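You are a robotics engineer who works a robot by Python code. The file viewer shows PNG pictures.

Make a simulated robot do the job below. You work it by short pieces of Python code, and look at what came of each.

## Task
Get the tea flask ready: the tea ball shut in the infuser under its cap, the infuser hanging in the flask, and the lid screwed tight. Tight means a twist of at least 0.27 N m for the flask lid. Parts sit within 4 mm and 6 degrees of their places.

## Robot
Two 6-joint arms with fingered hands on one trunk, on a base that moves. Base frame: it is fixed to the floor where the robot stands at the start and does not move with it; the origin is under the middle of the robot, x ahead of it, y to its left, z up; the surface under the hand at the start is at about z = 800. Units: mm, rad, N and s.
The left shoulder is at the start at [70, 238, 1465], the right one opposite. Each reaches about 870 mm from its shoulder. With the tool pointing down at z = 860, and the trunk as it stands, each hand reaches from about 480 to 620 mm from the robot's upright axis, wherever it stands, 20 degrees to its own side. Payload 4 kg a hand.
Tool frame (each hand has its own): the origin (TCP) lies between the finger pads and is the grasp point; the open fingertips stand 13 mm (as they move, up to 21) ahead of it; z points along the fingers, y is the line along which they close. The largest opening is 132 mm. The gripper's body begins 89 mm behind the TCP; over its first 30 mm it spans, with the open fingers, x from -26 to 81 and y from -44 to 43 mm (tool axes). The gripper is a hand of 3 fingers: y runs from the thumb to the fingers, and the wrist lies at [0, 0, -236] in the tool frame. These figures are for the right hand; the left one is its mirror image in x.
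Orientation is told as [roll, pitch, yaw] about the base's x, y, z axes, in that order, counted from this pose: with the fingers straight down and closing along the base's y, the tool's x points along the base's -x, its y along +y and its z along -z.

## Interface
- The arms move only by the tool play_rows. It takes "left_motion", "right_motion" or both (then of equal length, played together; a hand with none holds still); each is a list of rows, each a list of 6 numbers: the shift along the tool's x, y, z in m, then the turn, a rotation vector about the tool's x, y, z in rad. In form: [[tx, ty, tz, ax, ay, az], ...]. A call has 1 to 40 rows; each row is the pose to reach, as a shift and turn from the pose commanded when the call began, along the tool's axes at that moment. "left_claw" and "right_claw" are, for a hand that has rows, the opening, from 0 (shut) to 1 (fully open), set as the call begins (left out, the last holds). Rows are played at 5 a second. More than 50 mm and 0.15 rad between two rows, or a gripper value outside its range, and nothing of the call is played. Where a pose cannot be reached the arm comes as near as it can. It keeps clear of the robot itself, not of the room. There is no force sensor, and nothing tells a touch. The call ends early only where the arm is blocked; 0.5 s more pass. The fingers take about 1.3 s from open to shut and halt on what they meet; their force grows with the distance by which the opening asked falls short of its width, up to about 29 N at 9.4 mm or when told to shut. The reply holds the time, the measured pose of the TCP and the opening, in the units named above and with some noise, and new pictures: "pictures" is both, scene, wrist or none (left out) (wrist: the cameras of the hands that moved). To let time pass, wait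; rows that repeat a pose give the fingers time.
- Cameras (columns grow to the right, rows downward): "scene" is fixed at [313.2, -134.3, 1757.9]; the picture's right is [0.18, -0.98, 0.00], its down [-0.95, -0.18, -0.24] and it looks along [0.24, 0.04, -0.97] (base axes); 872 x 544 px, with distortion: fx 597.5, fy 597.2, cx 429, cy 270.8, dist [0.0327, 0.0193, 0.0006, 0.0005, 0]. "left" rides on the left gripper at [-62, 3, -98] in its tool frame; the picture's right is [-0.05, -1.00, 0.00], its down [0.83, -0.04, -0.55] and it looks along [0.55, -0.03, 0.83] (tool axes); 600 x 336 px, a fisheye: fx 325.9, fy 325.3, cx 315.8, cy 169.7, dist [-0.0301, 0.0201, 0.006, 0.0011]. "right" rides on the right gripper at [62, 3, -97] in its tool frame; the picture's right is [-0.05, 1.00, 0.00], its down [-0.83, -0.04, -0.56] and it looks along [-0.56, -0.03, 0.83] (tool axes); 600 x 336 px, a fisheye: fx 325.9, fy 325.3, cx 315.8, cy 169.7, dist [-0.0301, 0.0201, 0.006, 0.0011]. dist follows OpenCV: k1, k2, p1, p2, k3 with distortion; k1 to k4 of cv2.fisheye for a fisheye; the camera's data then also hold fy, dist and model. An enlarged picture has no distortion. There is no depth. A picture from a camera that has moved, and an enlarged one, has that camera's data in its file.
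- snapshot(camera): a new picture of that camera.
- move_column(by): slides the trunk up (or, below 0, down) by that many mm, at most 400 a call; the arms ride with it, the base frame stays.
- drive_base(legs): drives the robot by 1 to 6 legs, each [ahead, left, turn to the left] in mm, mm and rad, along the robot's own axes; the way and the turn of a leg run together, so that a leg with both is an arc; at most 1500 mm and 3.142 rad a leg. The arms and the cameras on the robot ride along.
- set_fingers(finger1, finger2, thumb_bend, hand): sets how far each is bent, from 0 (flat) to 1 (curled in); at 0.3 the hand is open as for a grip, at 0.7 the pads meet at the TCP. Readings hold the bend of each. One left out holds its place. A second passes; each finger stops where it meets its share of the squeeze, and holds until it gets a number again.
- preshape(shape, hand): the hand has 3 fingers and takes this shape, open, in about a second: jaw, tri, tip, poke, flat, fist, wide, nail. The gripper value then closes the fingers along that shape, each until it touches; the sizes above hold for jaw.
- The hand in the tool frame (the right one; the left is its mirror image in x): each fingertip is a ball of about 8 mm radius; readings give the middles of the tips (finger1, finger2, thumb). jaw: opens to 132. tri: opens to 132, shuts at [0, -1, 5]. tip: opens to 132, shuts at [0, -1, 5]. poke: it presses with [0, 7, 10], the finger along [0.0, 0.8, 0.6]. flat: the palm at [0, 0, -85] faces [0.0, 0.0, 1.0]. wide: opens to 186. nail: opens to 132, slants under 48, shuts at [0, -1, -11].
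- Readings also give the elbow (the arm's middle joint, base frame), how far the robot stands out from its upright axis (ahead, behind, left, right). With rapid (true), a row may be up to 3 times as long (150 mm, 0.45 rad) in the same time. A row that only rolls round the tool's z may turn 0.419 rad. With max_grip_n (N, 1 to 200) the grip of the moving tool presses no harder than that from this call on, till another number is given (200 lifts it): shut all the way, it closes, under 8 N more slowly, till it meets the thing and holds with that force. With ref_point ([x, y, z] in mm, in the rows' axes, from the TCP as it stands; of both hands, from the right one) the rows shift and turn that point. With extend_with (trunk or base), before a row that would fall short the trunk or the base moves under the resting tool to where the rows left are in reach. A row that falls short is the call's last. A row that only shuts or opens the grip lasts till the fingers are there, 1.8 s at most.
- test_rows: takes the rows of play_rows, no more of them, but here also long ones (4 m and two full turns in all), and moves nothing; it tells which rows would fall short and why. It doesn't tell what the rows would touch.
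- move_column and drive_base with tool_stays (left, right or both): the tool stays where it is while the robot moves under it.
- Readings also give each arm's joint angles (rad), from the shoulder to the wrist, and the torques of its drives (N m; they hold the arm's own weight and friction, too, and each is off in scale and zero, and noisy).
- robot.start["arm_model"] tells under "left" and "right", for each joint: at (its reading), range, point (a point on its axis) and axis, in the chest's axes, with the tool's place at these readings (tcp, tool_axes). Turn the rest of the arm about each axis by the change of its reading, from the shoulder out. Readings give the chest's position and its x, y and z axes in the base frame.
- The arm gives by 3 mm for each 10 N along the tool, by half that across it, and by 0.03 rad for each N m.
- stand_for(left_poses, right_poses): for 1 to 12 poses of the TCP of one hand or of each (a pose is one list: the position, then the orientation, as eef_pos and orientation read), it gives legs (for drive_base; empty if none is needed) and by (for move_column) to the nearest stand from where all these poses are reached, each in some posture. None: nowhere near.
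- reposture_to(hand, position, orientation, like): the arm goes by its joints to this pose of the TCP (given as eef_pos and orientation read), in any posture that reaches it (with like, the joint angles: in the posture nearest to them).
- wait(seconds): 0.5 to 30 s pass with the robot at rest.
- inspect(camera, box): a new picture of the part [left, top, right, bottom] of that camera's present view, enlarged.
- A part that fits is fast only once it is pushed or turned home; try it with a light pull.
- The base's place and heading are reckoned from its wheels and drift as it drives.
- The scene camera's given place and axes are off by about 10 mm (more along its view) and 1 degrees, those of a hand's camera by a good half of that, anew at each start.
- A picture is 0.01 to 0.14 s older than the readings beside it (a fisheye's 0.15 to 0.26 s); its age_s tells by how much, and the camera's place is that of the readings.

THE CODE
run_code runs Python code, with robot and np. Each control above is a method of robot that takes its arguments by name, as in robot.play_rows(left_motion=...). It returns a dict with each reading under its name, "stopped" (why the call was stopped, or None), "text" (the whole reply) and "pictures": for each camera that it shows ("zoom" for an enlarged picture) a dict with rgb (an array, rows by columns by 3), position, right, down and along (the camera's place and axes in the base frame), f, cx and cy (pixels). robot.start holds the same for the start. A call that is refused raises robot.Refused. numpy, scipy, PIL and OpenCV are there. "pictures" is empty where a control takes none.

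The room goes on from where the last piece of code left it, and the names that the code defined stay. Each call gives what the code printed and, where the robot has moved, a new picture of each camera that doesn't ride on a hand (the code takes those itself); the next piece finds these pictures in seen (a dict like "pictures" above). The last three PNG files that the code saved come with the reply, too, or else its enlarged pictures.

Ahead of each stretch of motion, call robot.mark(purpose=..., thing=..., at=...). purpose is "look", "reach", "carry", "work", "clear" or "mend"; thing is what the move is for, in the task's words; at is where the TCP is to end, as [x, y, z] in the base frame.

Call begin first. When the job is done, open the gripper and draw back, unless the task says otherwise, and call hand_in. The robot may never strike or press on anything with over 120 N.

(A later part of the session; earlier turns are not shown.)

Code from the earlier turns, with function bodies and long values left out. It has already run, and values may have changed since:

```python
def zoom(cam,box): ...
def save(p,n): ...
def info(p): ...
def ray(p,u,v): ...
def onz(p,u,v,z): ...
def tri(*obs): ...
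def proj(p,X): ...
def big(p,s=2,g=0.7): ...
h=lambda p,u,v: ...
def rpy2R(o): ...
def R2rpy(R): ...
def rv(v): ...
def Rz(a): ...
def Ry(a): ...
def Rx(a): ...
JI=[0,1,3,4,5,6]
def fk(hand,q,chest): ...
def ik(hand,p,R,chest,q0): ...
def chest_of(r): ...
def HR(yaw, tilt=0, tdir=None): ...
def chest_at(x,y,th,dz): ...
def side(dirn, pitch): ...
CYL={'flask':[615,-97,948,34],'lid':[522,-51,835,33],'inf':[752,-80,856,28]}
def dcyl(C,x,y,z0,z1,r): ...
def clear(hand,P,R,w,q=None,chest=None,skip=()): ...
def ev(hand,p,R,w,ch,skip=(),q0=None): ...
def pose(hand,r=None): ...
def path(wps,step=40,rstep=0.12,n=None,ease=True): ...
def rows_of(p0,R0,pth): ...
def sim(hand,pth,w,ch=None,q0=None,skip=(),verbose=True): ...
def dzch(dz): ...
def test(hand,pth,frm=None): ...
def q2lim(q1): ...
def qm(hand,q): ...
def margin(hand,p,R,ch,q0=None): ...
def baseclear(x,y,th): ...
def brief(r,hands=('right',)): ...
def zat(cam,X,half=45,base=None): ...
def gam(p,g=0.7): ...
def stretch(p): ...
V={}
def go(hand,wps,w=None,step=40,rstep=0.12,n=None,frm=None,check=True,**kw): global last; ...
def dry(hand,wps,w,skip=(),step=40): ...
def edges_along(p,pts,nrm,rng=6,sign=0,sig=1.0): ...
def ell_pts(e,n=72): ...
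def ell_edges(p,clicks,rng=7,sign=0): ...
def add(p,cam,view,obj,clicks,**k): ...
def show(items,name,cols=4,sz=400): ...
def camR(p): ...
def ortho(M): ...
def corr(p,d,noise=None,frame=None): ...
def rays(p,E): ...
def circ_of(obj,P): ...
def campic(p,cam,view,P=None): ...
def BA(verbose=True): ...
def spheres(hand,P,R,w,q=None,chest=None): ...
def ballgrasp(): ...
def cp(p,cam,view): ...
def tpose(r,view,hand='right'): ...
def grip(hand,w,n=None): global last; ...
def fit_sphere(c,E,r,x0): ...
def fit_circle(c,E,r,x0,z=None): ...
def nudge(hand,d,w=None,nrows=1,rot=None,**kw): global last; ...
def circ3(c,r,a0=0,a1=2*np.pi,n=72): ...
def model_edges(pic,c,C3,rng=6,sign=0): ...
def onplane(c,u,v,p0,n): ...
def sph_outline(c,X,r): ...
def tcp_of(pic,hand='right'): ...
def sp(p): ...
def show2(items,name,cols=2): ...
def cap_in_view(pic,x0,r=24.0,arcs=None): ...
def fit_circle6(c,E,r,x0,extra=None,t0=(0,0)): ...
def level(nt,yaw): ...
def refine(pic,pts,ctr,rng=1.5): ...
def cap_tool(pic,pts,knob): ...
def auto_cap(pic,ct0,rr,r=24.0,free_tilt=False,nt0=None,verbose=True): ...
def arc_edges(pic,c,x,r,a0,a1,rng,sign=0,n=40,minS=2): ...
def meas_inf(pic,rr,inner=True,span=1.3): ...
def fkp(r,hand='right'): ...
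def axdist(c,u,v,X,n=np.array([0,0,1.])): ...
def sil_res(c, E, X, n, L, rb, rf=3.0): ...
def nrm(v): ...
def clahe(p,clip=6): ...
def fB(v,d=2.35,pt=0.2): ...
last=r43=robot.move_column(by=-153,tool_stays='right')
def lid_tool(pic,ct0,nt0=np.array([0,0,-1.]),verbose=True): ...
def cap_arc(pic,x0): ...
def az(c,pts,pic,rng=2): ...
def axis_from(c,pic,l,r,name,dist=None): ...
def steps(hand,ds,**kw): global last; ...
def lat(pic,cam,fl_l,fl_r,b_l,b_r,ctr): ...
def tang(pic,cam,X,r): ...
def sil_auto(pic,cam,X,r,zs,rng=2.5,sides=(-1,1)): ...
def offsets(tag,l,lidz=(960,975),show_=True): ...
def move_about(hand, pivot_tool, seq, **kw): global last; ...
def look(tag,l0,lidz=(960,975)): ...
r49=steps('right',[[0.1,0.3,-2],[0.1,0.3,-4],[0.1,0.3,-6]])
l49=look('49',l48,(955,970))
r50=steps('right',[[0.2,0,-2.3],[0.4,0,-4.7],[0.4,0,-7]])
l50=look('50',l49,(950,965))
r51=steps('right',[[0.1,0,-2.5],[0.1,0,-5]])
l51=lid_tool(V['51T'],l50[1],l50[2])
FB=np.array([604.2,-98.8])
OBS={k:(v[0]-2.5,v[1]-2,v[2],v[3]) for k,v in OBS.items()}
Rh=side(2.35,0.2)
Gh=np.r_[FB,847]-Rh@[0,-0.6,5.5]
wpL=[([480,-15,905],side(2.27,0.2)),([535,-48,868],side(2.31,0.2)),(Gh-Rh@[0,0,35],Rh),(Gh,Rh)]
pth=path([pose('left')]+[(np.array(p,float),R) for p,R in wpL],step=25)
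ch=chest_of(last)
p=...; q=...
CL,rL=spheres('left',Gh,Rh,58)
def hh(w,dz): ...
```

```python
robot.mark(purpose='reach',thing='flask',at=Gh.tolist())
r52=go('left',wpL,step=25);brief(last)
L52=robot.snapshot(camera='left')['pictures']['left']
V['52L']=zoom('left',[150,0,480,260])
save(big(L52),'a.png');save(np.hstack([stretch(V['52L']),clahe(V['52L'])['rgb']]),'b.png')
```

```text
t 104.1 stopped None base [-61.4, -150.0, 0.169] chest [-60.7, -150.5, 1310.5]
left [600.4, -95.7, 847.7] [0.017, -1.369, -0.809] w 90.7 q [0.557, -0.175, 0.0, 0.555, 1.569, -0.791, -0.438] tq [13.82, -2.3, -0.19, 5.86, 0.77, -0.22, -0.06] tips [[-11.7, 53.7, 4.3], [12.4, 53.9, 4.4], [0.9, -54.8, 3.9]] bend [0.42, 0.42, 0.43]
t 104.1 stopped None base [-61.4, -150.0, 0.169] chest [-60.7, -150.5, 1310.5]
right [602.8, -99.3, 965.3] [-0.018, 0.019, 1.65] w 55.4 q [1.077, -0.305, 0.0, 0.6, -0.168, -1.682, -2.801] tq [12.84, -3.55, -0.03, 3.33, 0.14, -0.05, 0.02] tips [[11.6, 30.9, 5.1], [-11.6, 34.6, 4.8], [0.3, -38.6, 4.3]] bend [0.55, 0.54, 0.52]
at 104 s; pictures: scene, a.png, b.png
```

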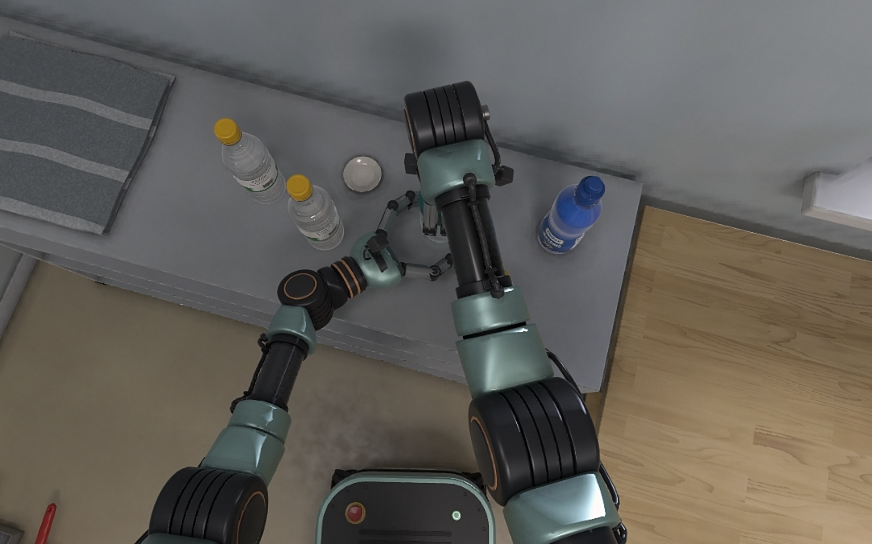

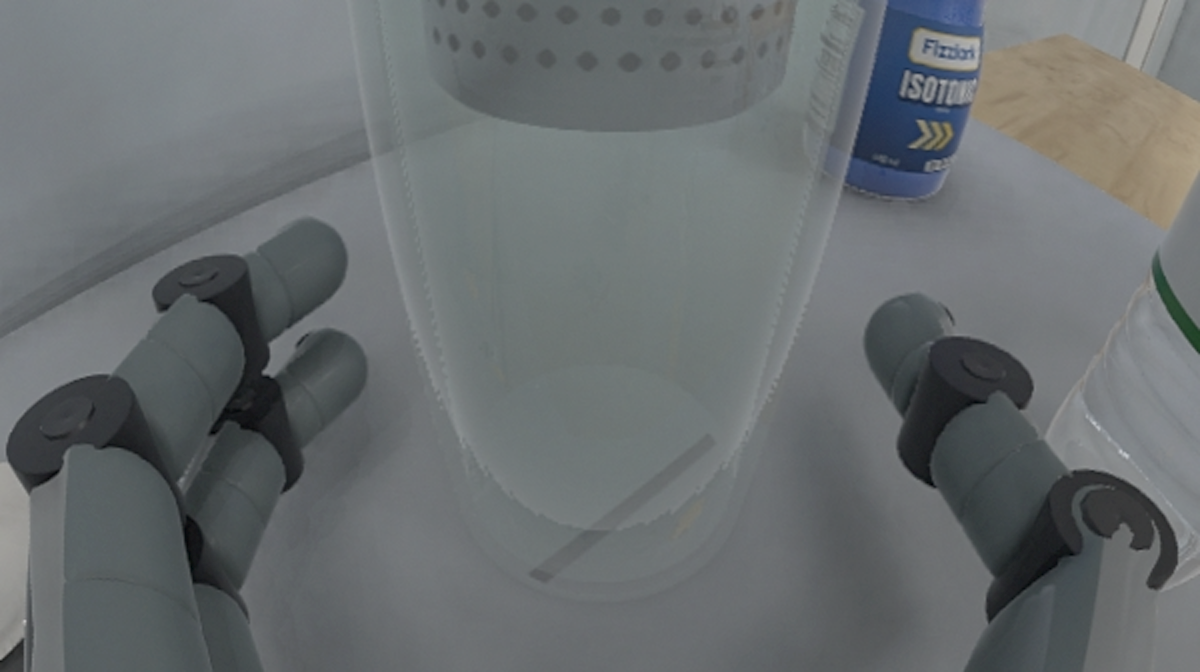

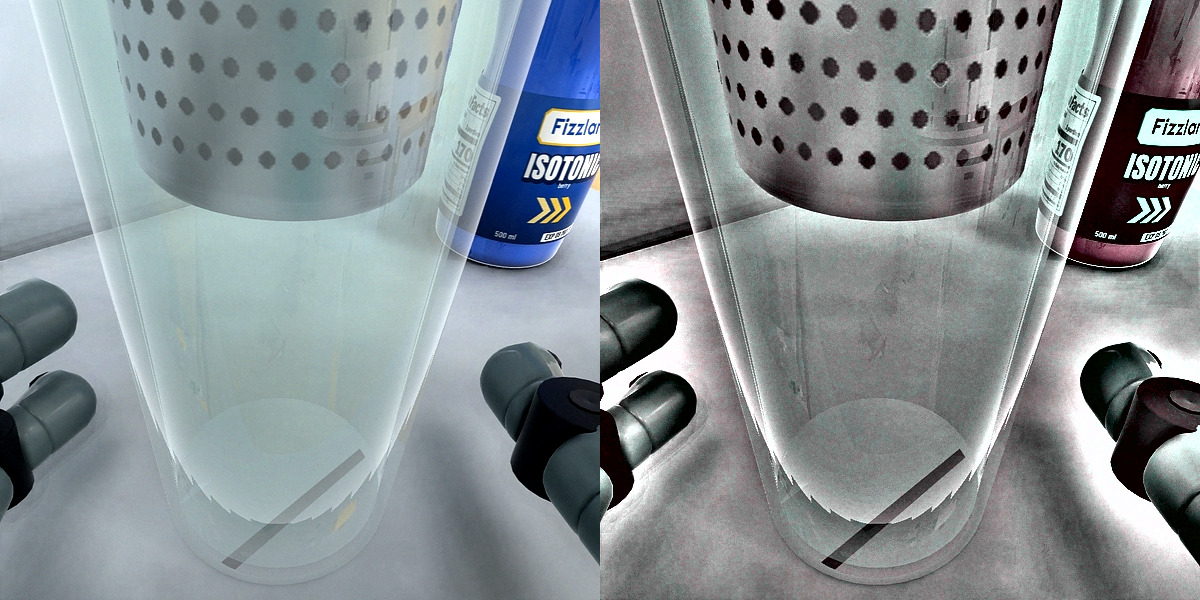

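```python
robot.mark(purpose='reach',thing='tea flask (hold it while the lid is screwed)',at=[600.4,-95.7,847.7])
last=robot.play_rows(left_motion=[[0]*6],left_claw=0.0,max_grip_n=22,pictures='both')
brief(last,('left','right'))
print(last['pictures'].keys())
from PIL import Image
for k,p in last['pictures'].items():
    if k!='scene': Image.fromarray(p['rgb']).save(f'/tmp/{k}_a.png')
pr=robot.snapshot(camera='right')['pictures']['right'];Image.fromarray(pr['rgb']).save('/tmp/right_a.png')
```

```text
t 106.2 stopped None base [-61.4, -150.0, 0.169] chest [-60.4, -150.6, 1310.5]
left [600.5, -96.0, 847.3] [0.014, -1.367, -0.806] w 58.0 q [0.557, -0.176, 0.0, 0.555, 1.569, -0.789, -0.438] tq [13.96, -3.13, -0.04, 5.21, 0.73, -0.39, -0.05] tips [[-12.8, 39.2, 4.9], [12.5, 39.2, 5.1], [-0.2, -36.3, 3.8]] bend [0.52, 0.51, 0.53]
right [603.0, -99.3, 965.2] [-0.018, 0.019, 1.65] w 55.4 q [1.077, -0.305, 0.0, 0.6, -0.168, -1.682, -2.8] tq [13.36, -3.39, -0.02, 3.04, 0.14, -0.12, 0.02] tips [[11.6, 30.9, 5.1], [-11.6, 34.6, 4.8], [0.3, -38.6, 4.3]] bend [0.55, 0.54, 0.52]
dict_keys(['scene', 'left'])
at 106 s; pictures: scene, left_a.png, right_a.png
```

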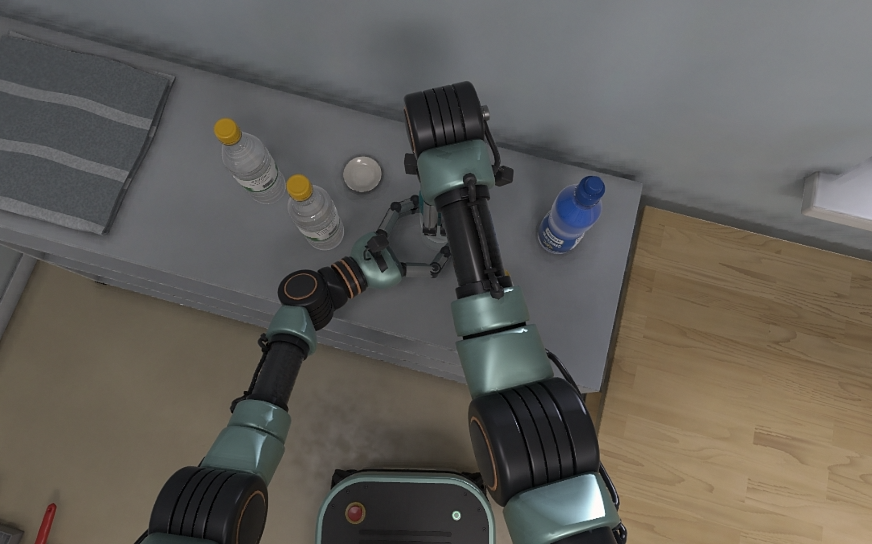

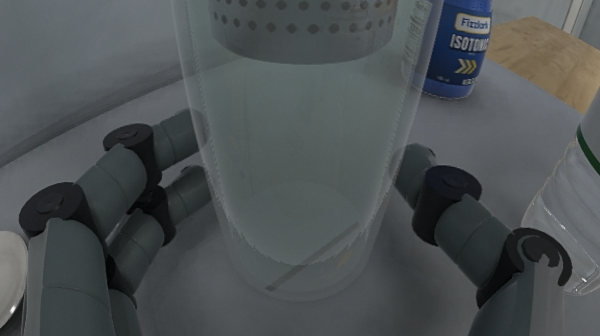

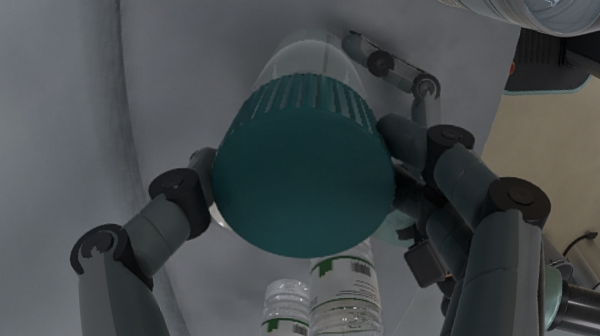

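```python
print(l51)
p,R=pose('right')
z60=zat('right',p,52)
l60=lid_tool(z60,np.array([-0.85,-1.6,-12.9]),np.array([0.026,-0.01,-1]))
print(l60)
def rows_about(hand,pivot_tool,seq):
    p,R=pose(hand);piv=R@np.array(pivot_tool,float);rows=[]
    for d,w in seq:
        Q=rv(w);t=np.array(d,float)+piv-Q@piv;rows.append([*(R.T@t/1000).tolist(),*(R.T@np.array(w,float)).tolist()])
    return rows
pv=np.array([-0.85,-1.6,-12.9]);print('pivot base',p+R@pv,'FB',FB)
seq=[((0,0,0),(0,0,-a)) for a in np.linspace(0.14,5.6,40)]
print(robot.test_rows(right_motion=rows_about('right',pv,seq))['text'][:1500])
```

```text
(array([605.93551203, -98.29966106, 978.68111097,   0.00717972,  -0.00702645]), array([ -0.84867539,  -1.62506088, -12.93412713]), array([ 0.02621328, -0.01013939, -0.99960495]), array([[124.84315192, 398.36177552],
       [129.76138378, 405.83873771],
       [135.36674435, 412.84561104],
       [141.24723149, 419.68996789],
       [147.91047519, 425.83613129],
       [154.62722037, 431.98567521],
       [161.87391002, 437.57508826],
       [169.45093192, 442.77863125],
       [177.32846308, 447.58780142],
       [185.47732821, 451.99527249],
       [193.86899969, 455.99476637],
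       [202.38511442, 459.8139929 ],
       [211.19073475, 462.98643167],
       [220.0896292 , 465.97730045],
       [229.25837558, 468.06141577],
       [238.46836138, 469.95827377],
       [247.79502072, 471.17735637],
       [257.1570133 , 471.96230314],
       [266.49857064, 473.06290439],
       [275.89100752, 472.98185958],
       [285.26990431, 472.96686096],
       [294.58218483, 472.01910139],
       [303.84155716, 470.88797111],
       [312.96218324, 469.07923322],
       [322.0027389 , 467.08746914],
       [330.97292907, 464.90661555],
       [339.7154275 , 462.05603474],
       [348.35879253, 459.01246801],
       [356.58958426, 455.08632921],
       [364.66642451, 450.97521877],
       [372.33416647, 446.24069274],
       [379.81478469, 441.3222639 ],
       [387.11448256, 436.20386578],
       [393.73781766, 430.3061207 ],
       [400.2976378 , 424.40283631],
       [406.26252235, 417.94693254],
       [411.76762148, 411.13815324],
       [416.78106714, 403.9918757 ],
       [421.27087179, 396.5255487 ],
       [425.20536609, 388.75834902],
       [404.95551177, 262.7003389 ],
       [399.50125705, 257.44473685],
       [394.22093385, 251.85143357],
       [388.72630478, 246.25040705],
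       [381.01474195, 243.21245855],
       [375.73725331, 236.86359517],
       [369.05313588, 232.14159768],
       [360.81945219, 229.85743218],
       [354.40033689, 224.16610809],
       [346.83801655, 220.29335719],
       [338.0966332 , 219.05711954],
       [331.27295169, 212.54896112],
       [322.31594202, 211.79776208],
       [313.42059246, 211.21024213],
       [304.87641758, 209.30621035],
       [296.79018786, 204.06698899],
       [287.63617871, 205.12632494],
       [278.66911297, 205.84420004],
       [269.837131  , 205.4568892 ],
       [260.97265775, 203.95734196],
       [252.02238834, 203.10027775],
       [243.04801462, 202.88966459],
       [234.53532241, 206.04203352],
       [225.96765251, 207.83140641],
       [217.80788256, 210.95877026],
       [208.99551481, 211.30637713],
       [201.60893384, 216.07277234],
       [193.42058344, 218.09604145],
       [185.07244409, 219.80263864],
       [178.10771786, 224.33709659],
       [171.51365665, 229.12815362],
       [163.80006255, 231.8522442 ],
       [157.58604984, 236.76126079],
       [152.69440875, 243.056603  ],
       [146.63382026, 247.59559361],
       [141.60142129, 253.08750299],
       [133.80119816, 255.90617075],
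       [129.04237529, 261.55164343],
       [127.32263085, 269.24223912],
       [120.72581117, 273.27034058]]))
lid [606.2 -98.3 978.7] tilt [ 0.008 -0.   ] res 0.07 tool [ -0.89  -1.78 -13.09] [ 0.027 -0.016 -1.   ]
(array([606.24420149, -98.28980207, 978.68250612,   0.00788036,  -0.00001442]), array([ -0.88731121,  -1.77517399, -13.09380432]), array([ 0.02673315, -0.01641475, -0.99950783]), array([[122.30860727, 399.27612989],
       [127.44523358, 406.65948433],
       [133.26156405, 413.56141341],
       [139.15376286, 420.45074285],
       [145.66163592, 426.82722307],
       [152.56308646, 432.83956949],
       [159.82710993, 438.47630764],
       [167.4232783 , 443.72742017],
       [175.19644149, 448.80051172],
       [183.49344076, 453.03912047],
       [191.90971897, 457.08569392],
       [200.4514037 , 460.95110515],
       [209.36502746, 463.93241586],
       [218.28145052, 466.96427413],
       [227.4711001 , 469.08927574],
       [236.70266074, 471.02595582],
       [245.98493319, 472.77926635],
       [255.37248857, 473.85341286],
       [264.81702279, 473.99333335],
       [274.22585926, 474.19656678],
       [283.61948494, 473.96460612],
       [293.02023674, 473.79503906],
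       [302.26130064, 472.19481116],
       [311.50629883, 470.9033882 ],
       [320.60005916, 468.93051501],
       [329.41033392, 466.04577532],
       [338.2530538 , 463.45395305],
       [346.82993822, 460.19566599],
       [355.29134483, 456.74022193],
       [363.40769254, 452.63384657],
       [371.11428294, 447.90012308],
       [378.63185978, 442.97906093],
       [385.96654386, 437.85452349],
       [392.62359747, 431.94632931],
       [399.03651131, 425.85360738],
       [405.20807691, 419.55552176],
       [410.73920628, 412.72514792],
       [415.77566158, 405.55357019],
       [420.28519468, 398.05832492],
       [424.01274223, 390.14599638],
       [403.75817248, 263.49216437],
       [397.00850345, 259.40964866],
       [393.30364107, 252.20674878],
       [387.59512354, 246.74394693],
       [379.68577491, 243.86046654],
       [374.51786617, 237.27393387],
       [367.65574375, 232.72456758],
       [359.38445163, 230.40777557],
       [352.81891755, 224.91045573],
       [345.33417146, 220.78577235],
       [336.55454012, 219.5206862 ],
       [328.4793747 , 216.53349737],
       [320.77758335, 211.97115245],
       [311.77490917, 211.59909675],
       [303.19768396, 209.67293617],
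       [294.85410001, 205.89597736],
       [285.95235785, 204.95633738],
       [276.89737007, 206.15286432],
       [268.12541898, 201.9999803 ],
       [259.14244375, 203.98409232],
       [250.15724995, 203.11326292],
       [241.17587374, 203.13905421],
       [232.75103857, 207.02143322],
       [224.04654912, 208.05934602],
       [215.62309036, 210.20761314],
       [207.10708609, 211.75657352],
       [199.54577435, 216.0416113 ],
       [191.33111252, 218.06299025],
       [182.85405337, 219.54187659],
       [175.85220919, 224.08415421],
       [169.22258515, 228.88538327],
       [162.84530517, 233.71297747],
       [155.37781834, 236.74640611],
       [148.41617844, 240.52846291],
       [142.37421274, 245.37484602],
       [139.5118246 , 253.28186676],
       [131.7047227 , 256.10402184],
       [129.67533043, 263.93708331],
       [125.00822298, 269.30828059],
       [118.60969608, 273.48851254]]))
pivot base [604.27659398 -98.09979287 978.10822647] FB [604.2 -98.8]
every row is in reach
right fingertips at the last pose, as now bent (base frame): [[589.0, -131.0, 955.0], [571.0, -115.0, 954.0], [631.0, -74.0, 957.0]]
at 106 s; pictures: scene, 364_zoom.png
```

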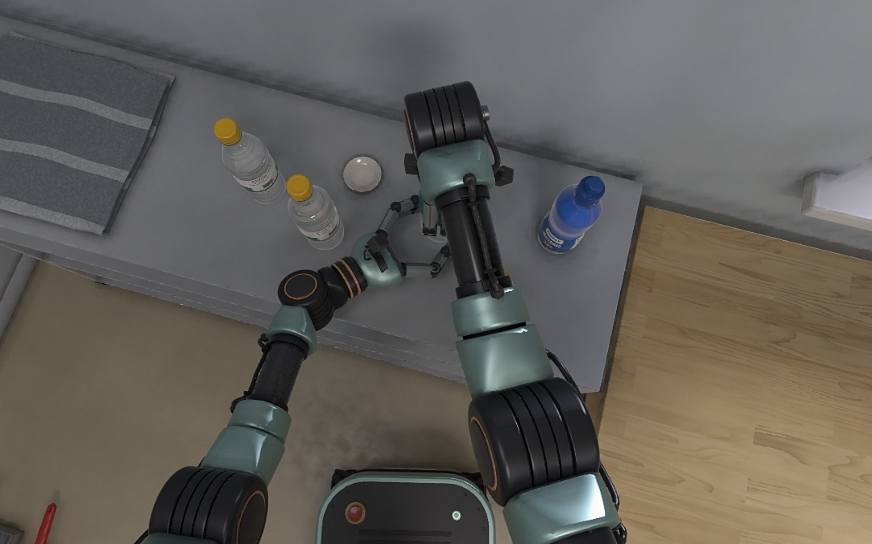

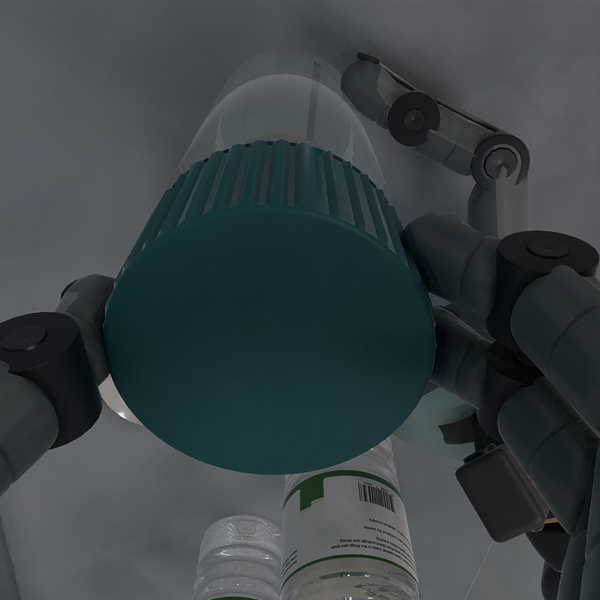

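```python
robot.mark(purpose='work',thing='screw the flask lid tight',at=[605.5,-97.0,961.0])
pv=np.array([-0.87,-1.7,-13.0])
A=np.linspace(0.145,3.045,21)
seq=[((0,0,-1.0*a/3.045),(0,0,-a)) for a in A]
move_about('right',pv,seq,pictures='wrist')
brief(last,('left',))
p,R=pose('right');print('pivot',p+R@pv)
z61=zat('right',p,52)
l61=lid_tool(z61,l60[1],l60[2])
pl=robot.snapshot(camera='left')['pictures']['left'];Image.fromarray(pl['rgb']).save('/tmp/left_b.png');Image.fromarray(z61['rgb']).save('/tmp/right_b.png')
```

```text
t 110.8 stopped None base [-61.4, -150.0, 0.169] chest [-60.3, -150.3, 1310.5]
right [607.4, -95.9, 962.9] [-0.015, 0.017, -1.39] w 55.5 q [1.171, -0.284, 0.0, 0.421, -0.089, -1.614, 0.246] tq [14.5, -1.05, -0.1, 3.37, -0.45, -0.06, 0.06] tips [[11.6, 30.9, 5.1], [-11.6, 34.6, 4.8], [0.3, -38.6, 4.3]] bend [0.55, 0.54, 0.51]
t 110.8 stopped None base [-61.4, -150.0, 0.169] chest [-60.3, -150.3, 1310.5]
left [600.5, -96.1, 847.3] [0.01, -1.368, -0.805] w 57.7 q [0.559, -0.176, 0.0, 0.552, 1.569, -0.791, -0.438] tq [13.3, -2.53, -0.14, 6.31, 0.68, -0.33, 0.04] tips [[-11.9, 39.2, 4.4], [11.2, 38.3, 5.3], [-0.2, -36.3, 3.8]] bend [0.52, 0.52, 0.53]
pivot [606.11593612 -97.24407085 975.90736536]
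lid [604.4 -97.2 977.1] tilt [-0.002 -0.003] res 0.12 tool [ -1.16  -1.72 -13.4 ] [ 0.019 -0.016 -1.   ]
at 111 s; pictures: scene, left_b.png, right_b.png
```

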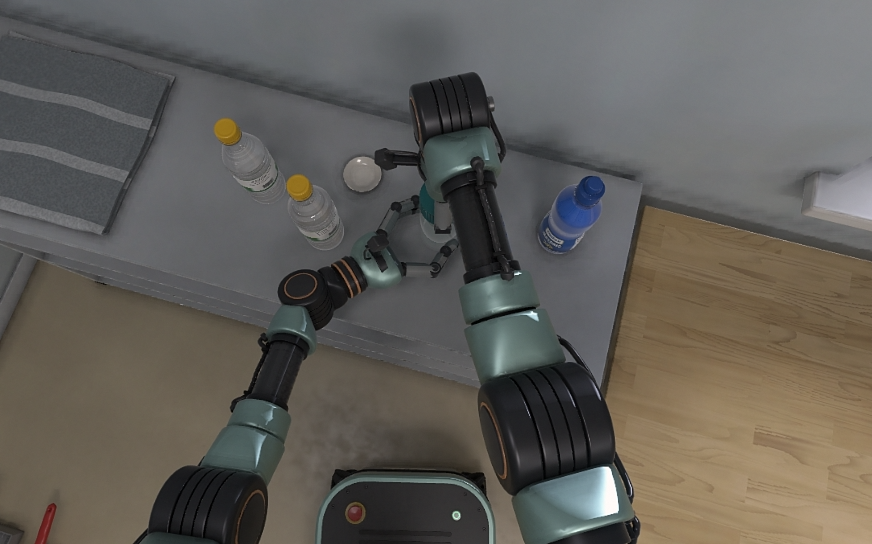

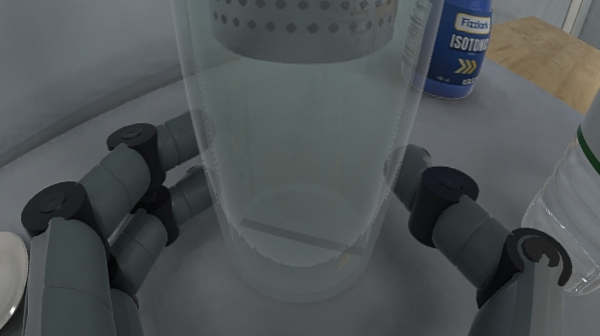

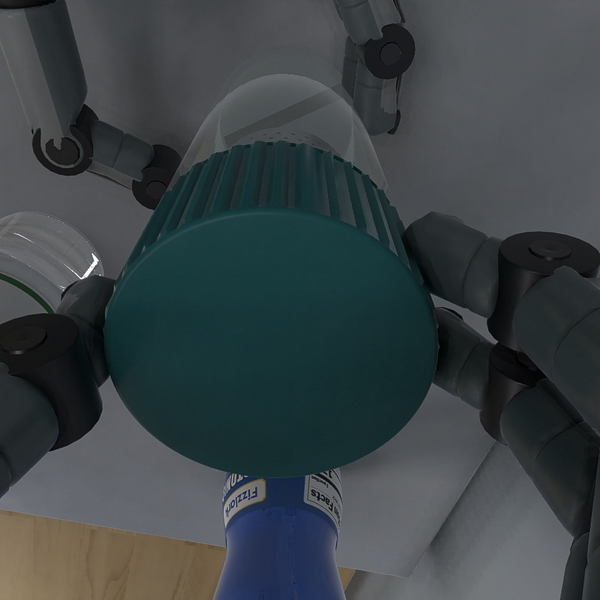

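```python
a=np.array(Image.open('/tmp/left_a.png'));b=np.array(Image.open('/tmp/left_b.png'))
import cv2
def up(x,s): return cv2.resize(x,None,fx=s,fy=s,interpolation=cv2.INTER_CUBIC)
def st(x):
    x=x.astype(float);lo,hi=np.percentile(x,1),np.percentile(x,99.5);return np.clip((x-lo)/(hi-lo)*255,0,255).astype(np.uint8)
top=np.vstack([up(st(a[0:75,170:440]),4),up(st(b[0:75,170:440]),4)])
Image.fromarray(top).save('/tmp/c1.png')
bot=np.hstack([up(st(a[170:320,200:400]),3),up(st(b[170:320,200:400]),3)])
Image.fromarray(bot).save('/tmp/c2.png')
```

```text
at 111 s; pictures: c1.png, c2.png
```

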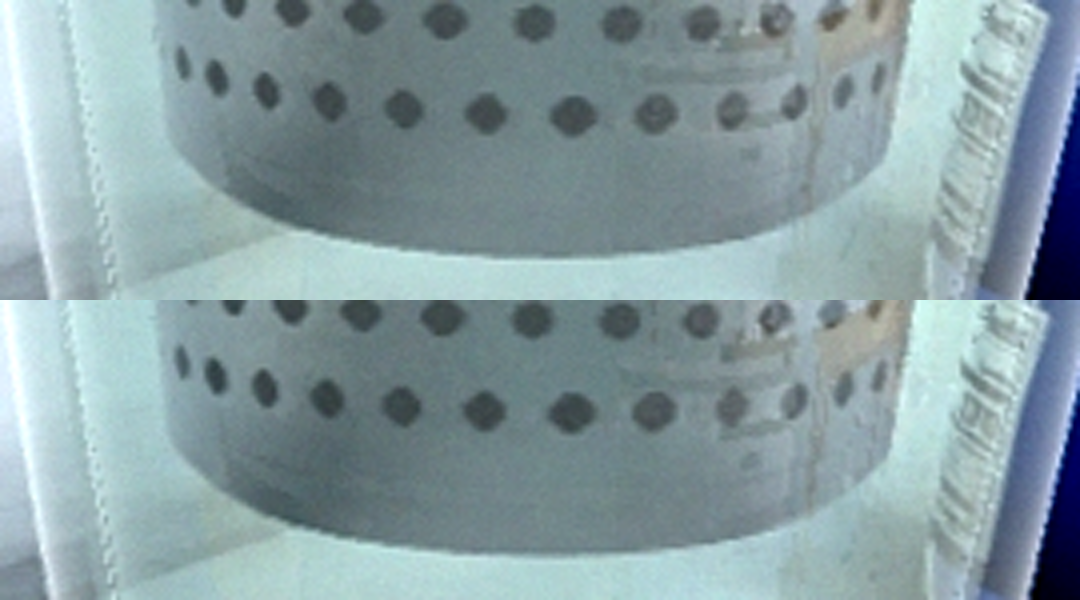

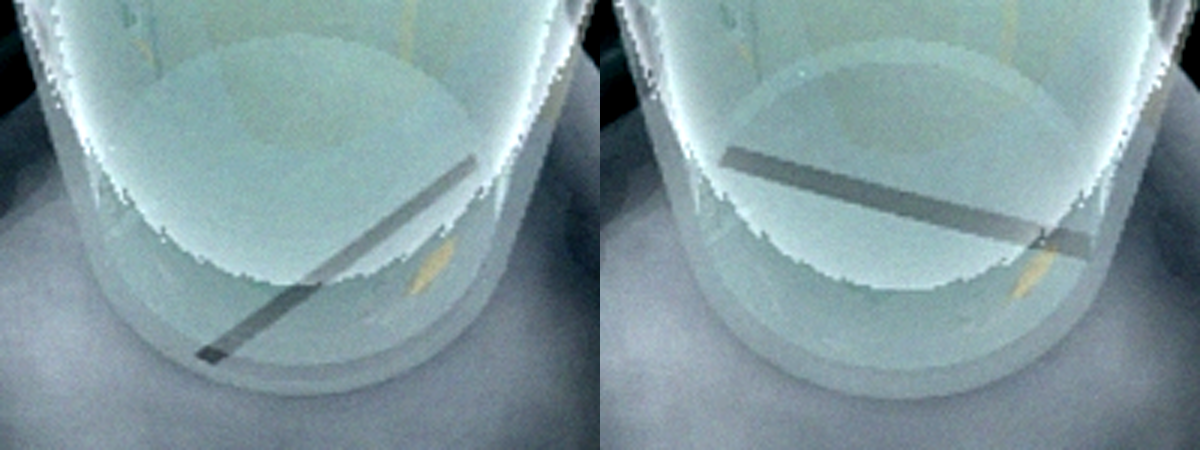

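```python
def turn(a,down=0.0):
    n=int(np.ceil(a/0.147))
    seq=[((0,0,-down*(i+1)/n),(0,0,-a*(i+1)/n)) for i in range(n)]
    move_about('right',pv,seq)
    p,R=pose('right');print('   pivot',(p+R@pv).round(1),'tq7',last['right_joint torques'][-1],'left tq',last['left_joint torques'],'left rpy',last['left_orientation'])
    return last['right_joint torques'][-1]
pv=np.array([-1.0,-1.7,-13.2])
tq=turn(1.45,0.9)
if abs(tq)<0.2 and not last['stopped']:
    tq=turn(0.58,0.4)
p,R=pose('right')
z62=zat('right',p,52)
l62=lid_tool(z62,l61[1],l61[2])
pl=robot.snapshot(camera='left')['pictures']['left'];Image.fromarray(pl['rgb']).save('/tmp/left_c.png');Image.fromarray(z62['rgb']).save('/tmp/right_c.png')
```

```text
t 113.2 stopped None base [-61.4, -150.0, 0.169] chest [-60.3, -150.3, 1310.5]
right [606.4, -99.0, 962.9] [-0.015, 0.018, -2.839] w 55.5 q [1.082, -0.288, 0.0, 0.588, -0.124, -1.663, 1.681] tq [14.02, -2.14, -0.2, 3.7, -0.34, -0.44, 0.1] tips [[11.6, 30.9, 5.1], [-11.6, 34.6, 4.8], [0.3, -38.6, 4.3]] bend [0.55, 0.54, 0.51]
   pivot [604.8 -97.9 976.1] tq7 0.1 left tq [14.17, -1.44, 0.0, 6.15, 0.84, 0.22, 0.05] left rpy [0.017, -1.369, -0.813]
t 114.4 stopped None base [-61.4, -150.0, 0.169] chest [-60.2, -150.4, 1310.5]
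right [606.0, -100.6, 962.8] [-0.014, 0.018, 2.867] w 55.5 q [1.072, -0.293, 0.0, 0.604, -0.141, -1.669, 2.26] tq [13.76, -2.75, -0.01, 3.71, -0.23, -0.51, 0.13] tips [[11.6, 30.9, 5.1], [-11.6, 34.6, 4.8], [0.3, -38.6, 4.3]] bend [0.55, 0.54, 0.51]
   pivot [605.2 -98.8 976. ] tq7 0.13 left tq [13.88, -2.16, -0.03, 6.64, 0.8, 0.07, 0.05] left rpy [0.016, -1.366, -0.808]
lid [605.8 -96.8 974.8] tilt [0.006 0.006] res 0.11 tool [ -0.89  -1.46 -13.64] [ 0.024 -0.009 -1.   ]
at 114 s; pictures: scene, left_c.png, right_c.png
```

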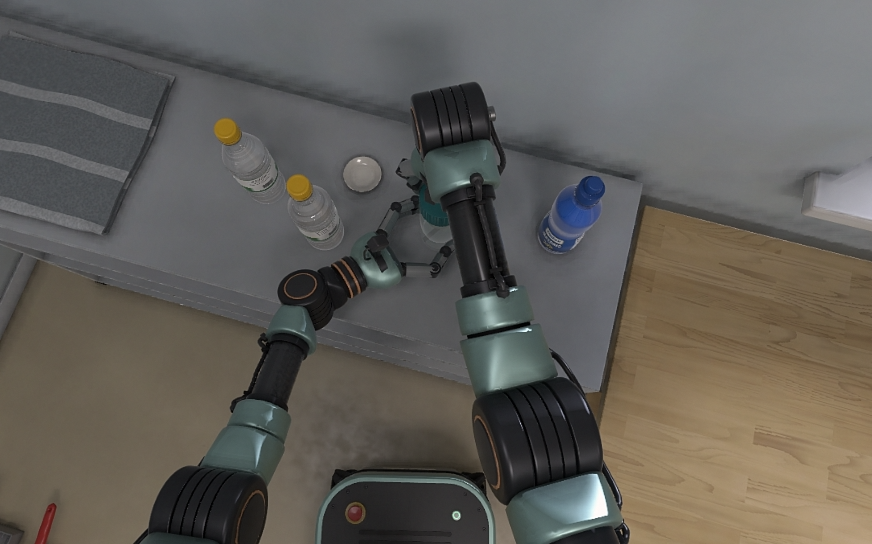

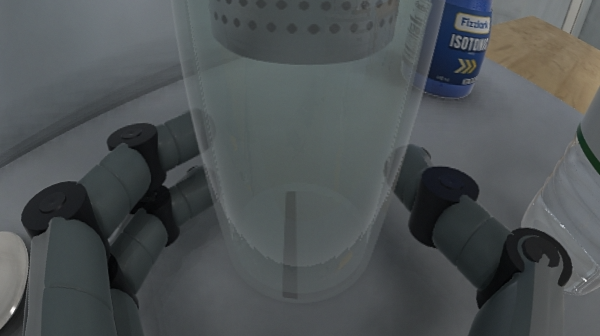

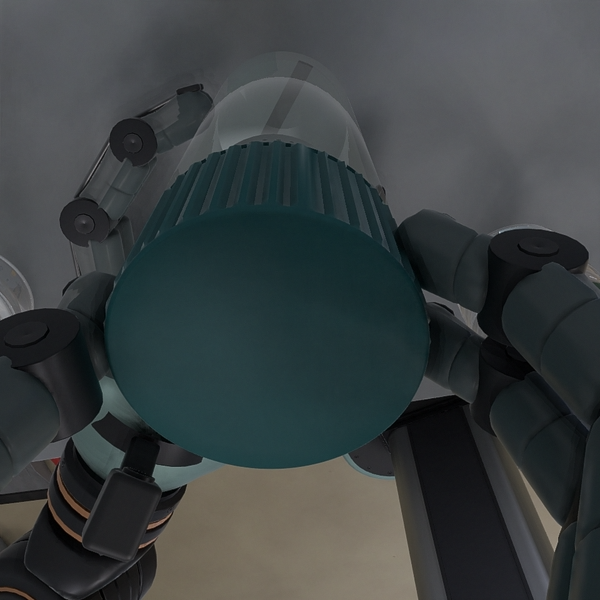

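```python
top=np.vstack([up(st(z['rgb'][110:250,130:430]),3.4)[:400] for z in (z60,z61,z62)])
Image.fromarray(top).save('/tmp/c1.png')
c=np.array(Image.open('/tmp/left_c.png'))
top=np.vstack([up(st(x[0:75,170:440]),4) for x in (a,b,c)])
Image.fromarray(top).save('/tmp/c2.png')
np.set_printoptions(suppress=True,precision=2,linewidth=200)
for k,v in list(globals().items()):
    if k.startswith('_'): continue
    if isinstance(v,np.ndarray) and v.size<=8 and v.dtype.kind=='f' and np.abs(v).max()>700 and np.abs(v).max()<1100: print(k,v.ravel())
print(list(V.keys()) if isinstance(V,dict) else len(V))
```

```text
lb [606.15 -95.93 952.9 ]
P [ 524.8  -357.61 1061.83]
p [ 606.  -100.6  962.8]
x [608.48 -96.78 955.76   0.03  -0.02]
WP [812. -81.   0.]
pL [ 658.2  388.3 1090.7]
pR [602.9 -99.3 965.4]
o [450.65 -52.16 974.1 ]
P3 [680.2  -7.6 974.2]
G [685.23  44.35 821.47]
X [ 761.7 -655.4  927.8]
Gi [739.77 -76.63 881.42]
P2 [ 690.93 -155.97 1060.02]
pl0 [ 585.8  185.6 1089.8]
X2 [ 739.8 -406.1  841.1]
K [ 521.39 -349.7   817.  ]
Gc [ 515.91 -351.49  821.9 ]
x2 [ 519.39 -350.17  835.81   -0.07   -0.06]
Hc [743.6  -76.44 891.86]
CAP [ 516.18 -348.29  808.5 ]
I [743.03 -78.5  859.25  20.47  27.22]
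xi [743.54 -78.69 859.25]
F [607.02 -97.38 952.65  27.  ]
Gg [742.69 -78.75 861.79]
Hf [ 606.97  -98.99 1013.08]
X33 [745.3 -79.8 858.3]
D34 [747.12 -74.87 870.42]
D [ 605.82  -96.62 1025.38]
B [605.13 -95.68 965.37]
xf [607.86 -96.82 953.78]
LID [517.11 -51.96 832.  ]
LD [515.51 -52.7  839.42  31.45]
Gl [515.54 -53.   829.  ]
T1 [ 602.58 -100.84  998.09]
Gh [600.84 -94.54 848.09]
['2inf', '2ball', '2fl', '2blue', '3inf', '3ball', '3fl', '4inf', '4ball', '5ball', '6ball', '7ball', '8inf', '9inf', '10fl', '10inf', '11cap', '11inf', '12cap', '13cap', '14cap', '15cap', '16cap', '16th', '17cap', '18cap', '19cap', '20cap', '21', '22cap', '23cap', '24cap', '25cap', '26cap', '27cap', '28cap', '29', '30', '31', '32', '33', '34', '35', '35b', '36', '37', '38', '39lid', '39fl', '40', '41', '41fl', '43fl', '43L', '43Lb', '43', '44R', '44L', '45R', '45L', '46L', '46R', '46T', '47L', '47R', '47T', '48L', '48R', '48T', '49L', '49R', '49T', '50L', '50R', '50T', '51L', '51T', '52L']
at 114 s; pictures: c1.png, c2.png
```

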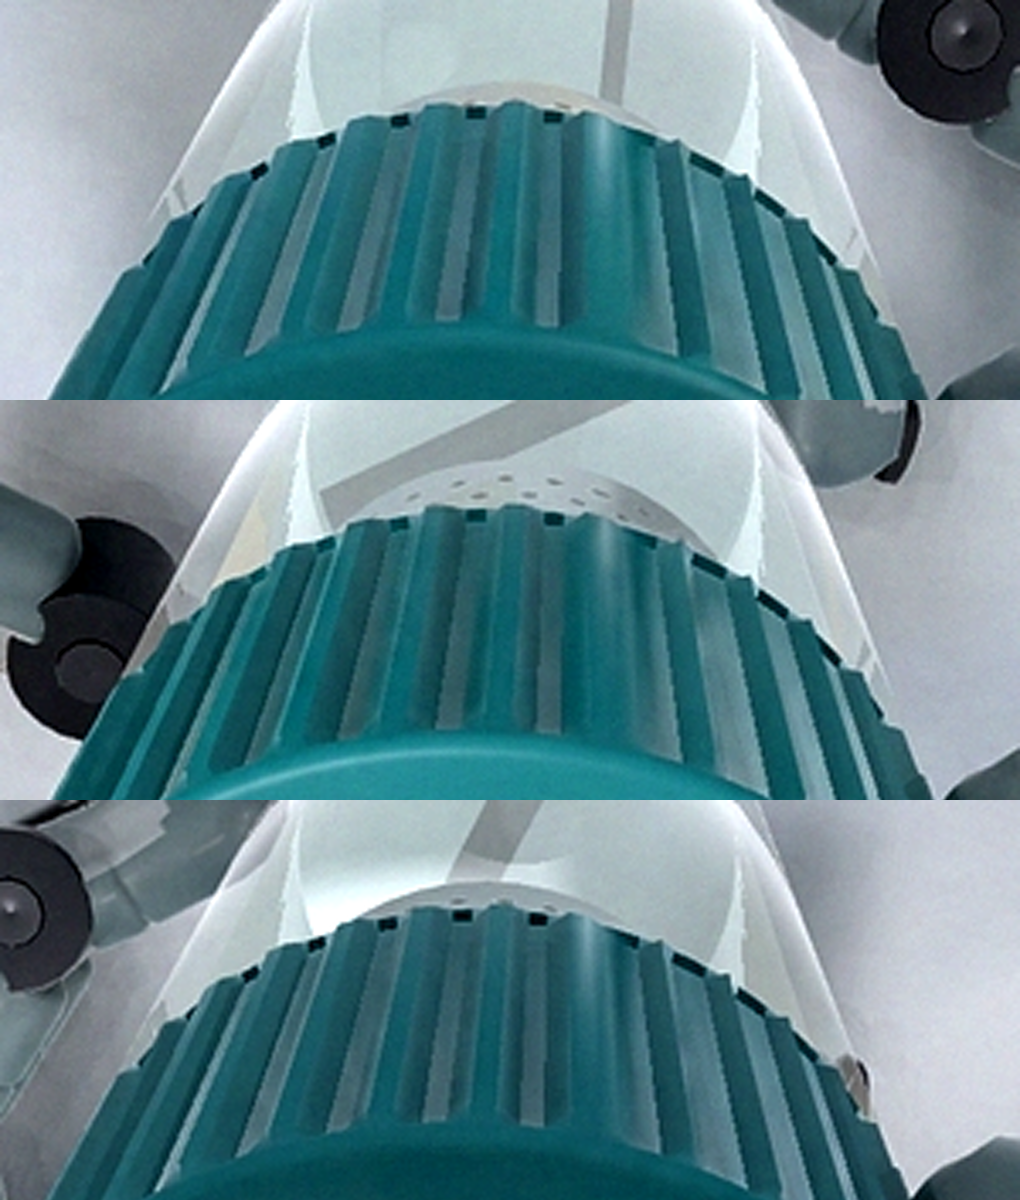

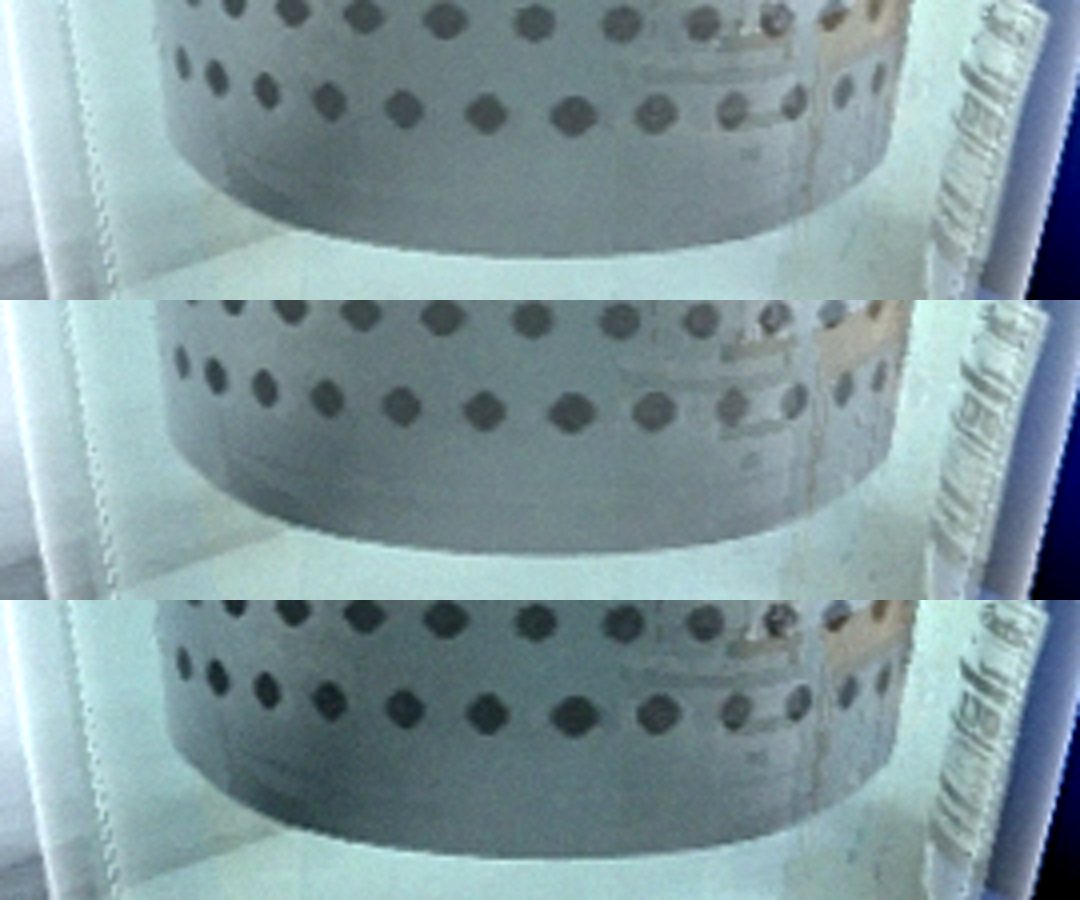

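```python
def rgb(v): return v['rgb'] if isinstance(v,dict) else v
for k in ['43fl','43L','43Lb','44L','45L','46L','47L','48L','49L','50L','51L','52L','2fl','3fl','10fl','39fl','41fl']:
    print(k,rgb(V[k]).shape, np.round(V[k]['position'],1), round(V[k]['f']))
def tile(keys,W=600,H=400,n=2):
    ims=[]
    for k in keys:
        x=st(rgb(V[k]));s=min(W/x.shape[1],H/x.shape[0]);x=cv2.resize(x,None,fx=s,fy=s,interpolation=cv2.INTER_CUBIC)
        o=np.zeros((H,W,3),np.uint8);o[:x.shape[0],:x.shape[1]]=x[:H,:W];cv2.putText(o,k,(5,20),0,0.7,(255,255,0),2);ims.append(o)
    while len(ims)%n: ims.append(np.zeros((H,W,3),np.uint8))
    return np.vstack([np.hstack(ims[i:i+n]) for i in range(0,len(ims),n)])
Image.fromarray(tile(['43L','43Lb','44L','45L','48L','51L'])).save('/tmp/c1.png')
Image.fromarray(tile(['2fl','3fl','10fl','39fl','41fl','43fl'],W=500,H=500,n=3)).save('/tmp/c2.png')
```

```text
43fl (600, 600, 3) [ 569.4 -188.3 1111.3] 1211
43L (600, 600, 3) [ 387.2   90.9 1030.3] 988
43Lb (600, 600, 3) [ 387.2   90.9 1030.3] 1141
44L (600, 600, 3) [ 387.1   91.  1029.9] 1171
45L (600, 600, 3) [ 387.2   91.  1029.8] 1171
46L (600, 600, 3) [ 385.8   90.2 1029.7] 1171
47L (600, 600, 3) [ 385.9   89.9 1029.7] 1171
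48L (600, 600, 3) [ 385.9   90.  1029.8] 1171
49L (600, 600, 3) [ 386.    89.9 1029.6] 1171
50L (600, 600, 3) [ 385.7   89.8 1029.8] 1171
51L (600, 600, 3) [ 385.3   89.8 1029.8] 1171
52L (600, 600, 3) [544.5 -34.2 927.5] 478
2fl (600, 600, 3) [ 629.1 -162.  1158. ] 803
3fl (600, 600, 3) [ 611.   -51.3 1056.8] 504
10fl (600, 600, 3) [ 589.8 -184.2 1109.2] 854
39fl (600, 600, 3) [454.8 -53.7 972.6] 655
41fl (600, 600, 3) [ 570.9 -185.3 1111.1] 1188
at 114 s; pictures: c1.png, c2.png
```

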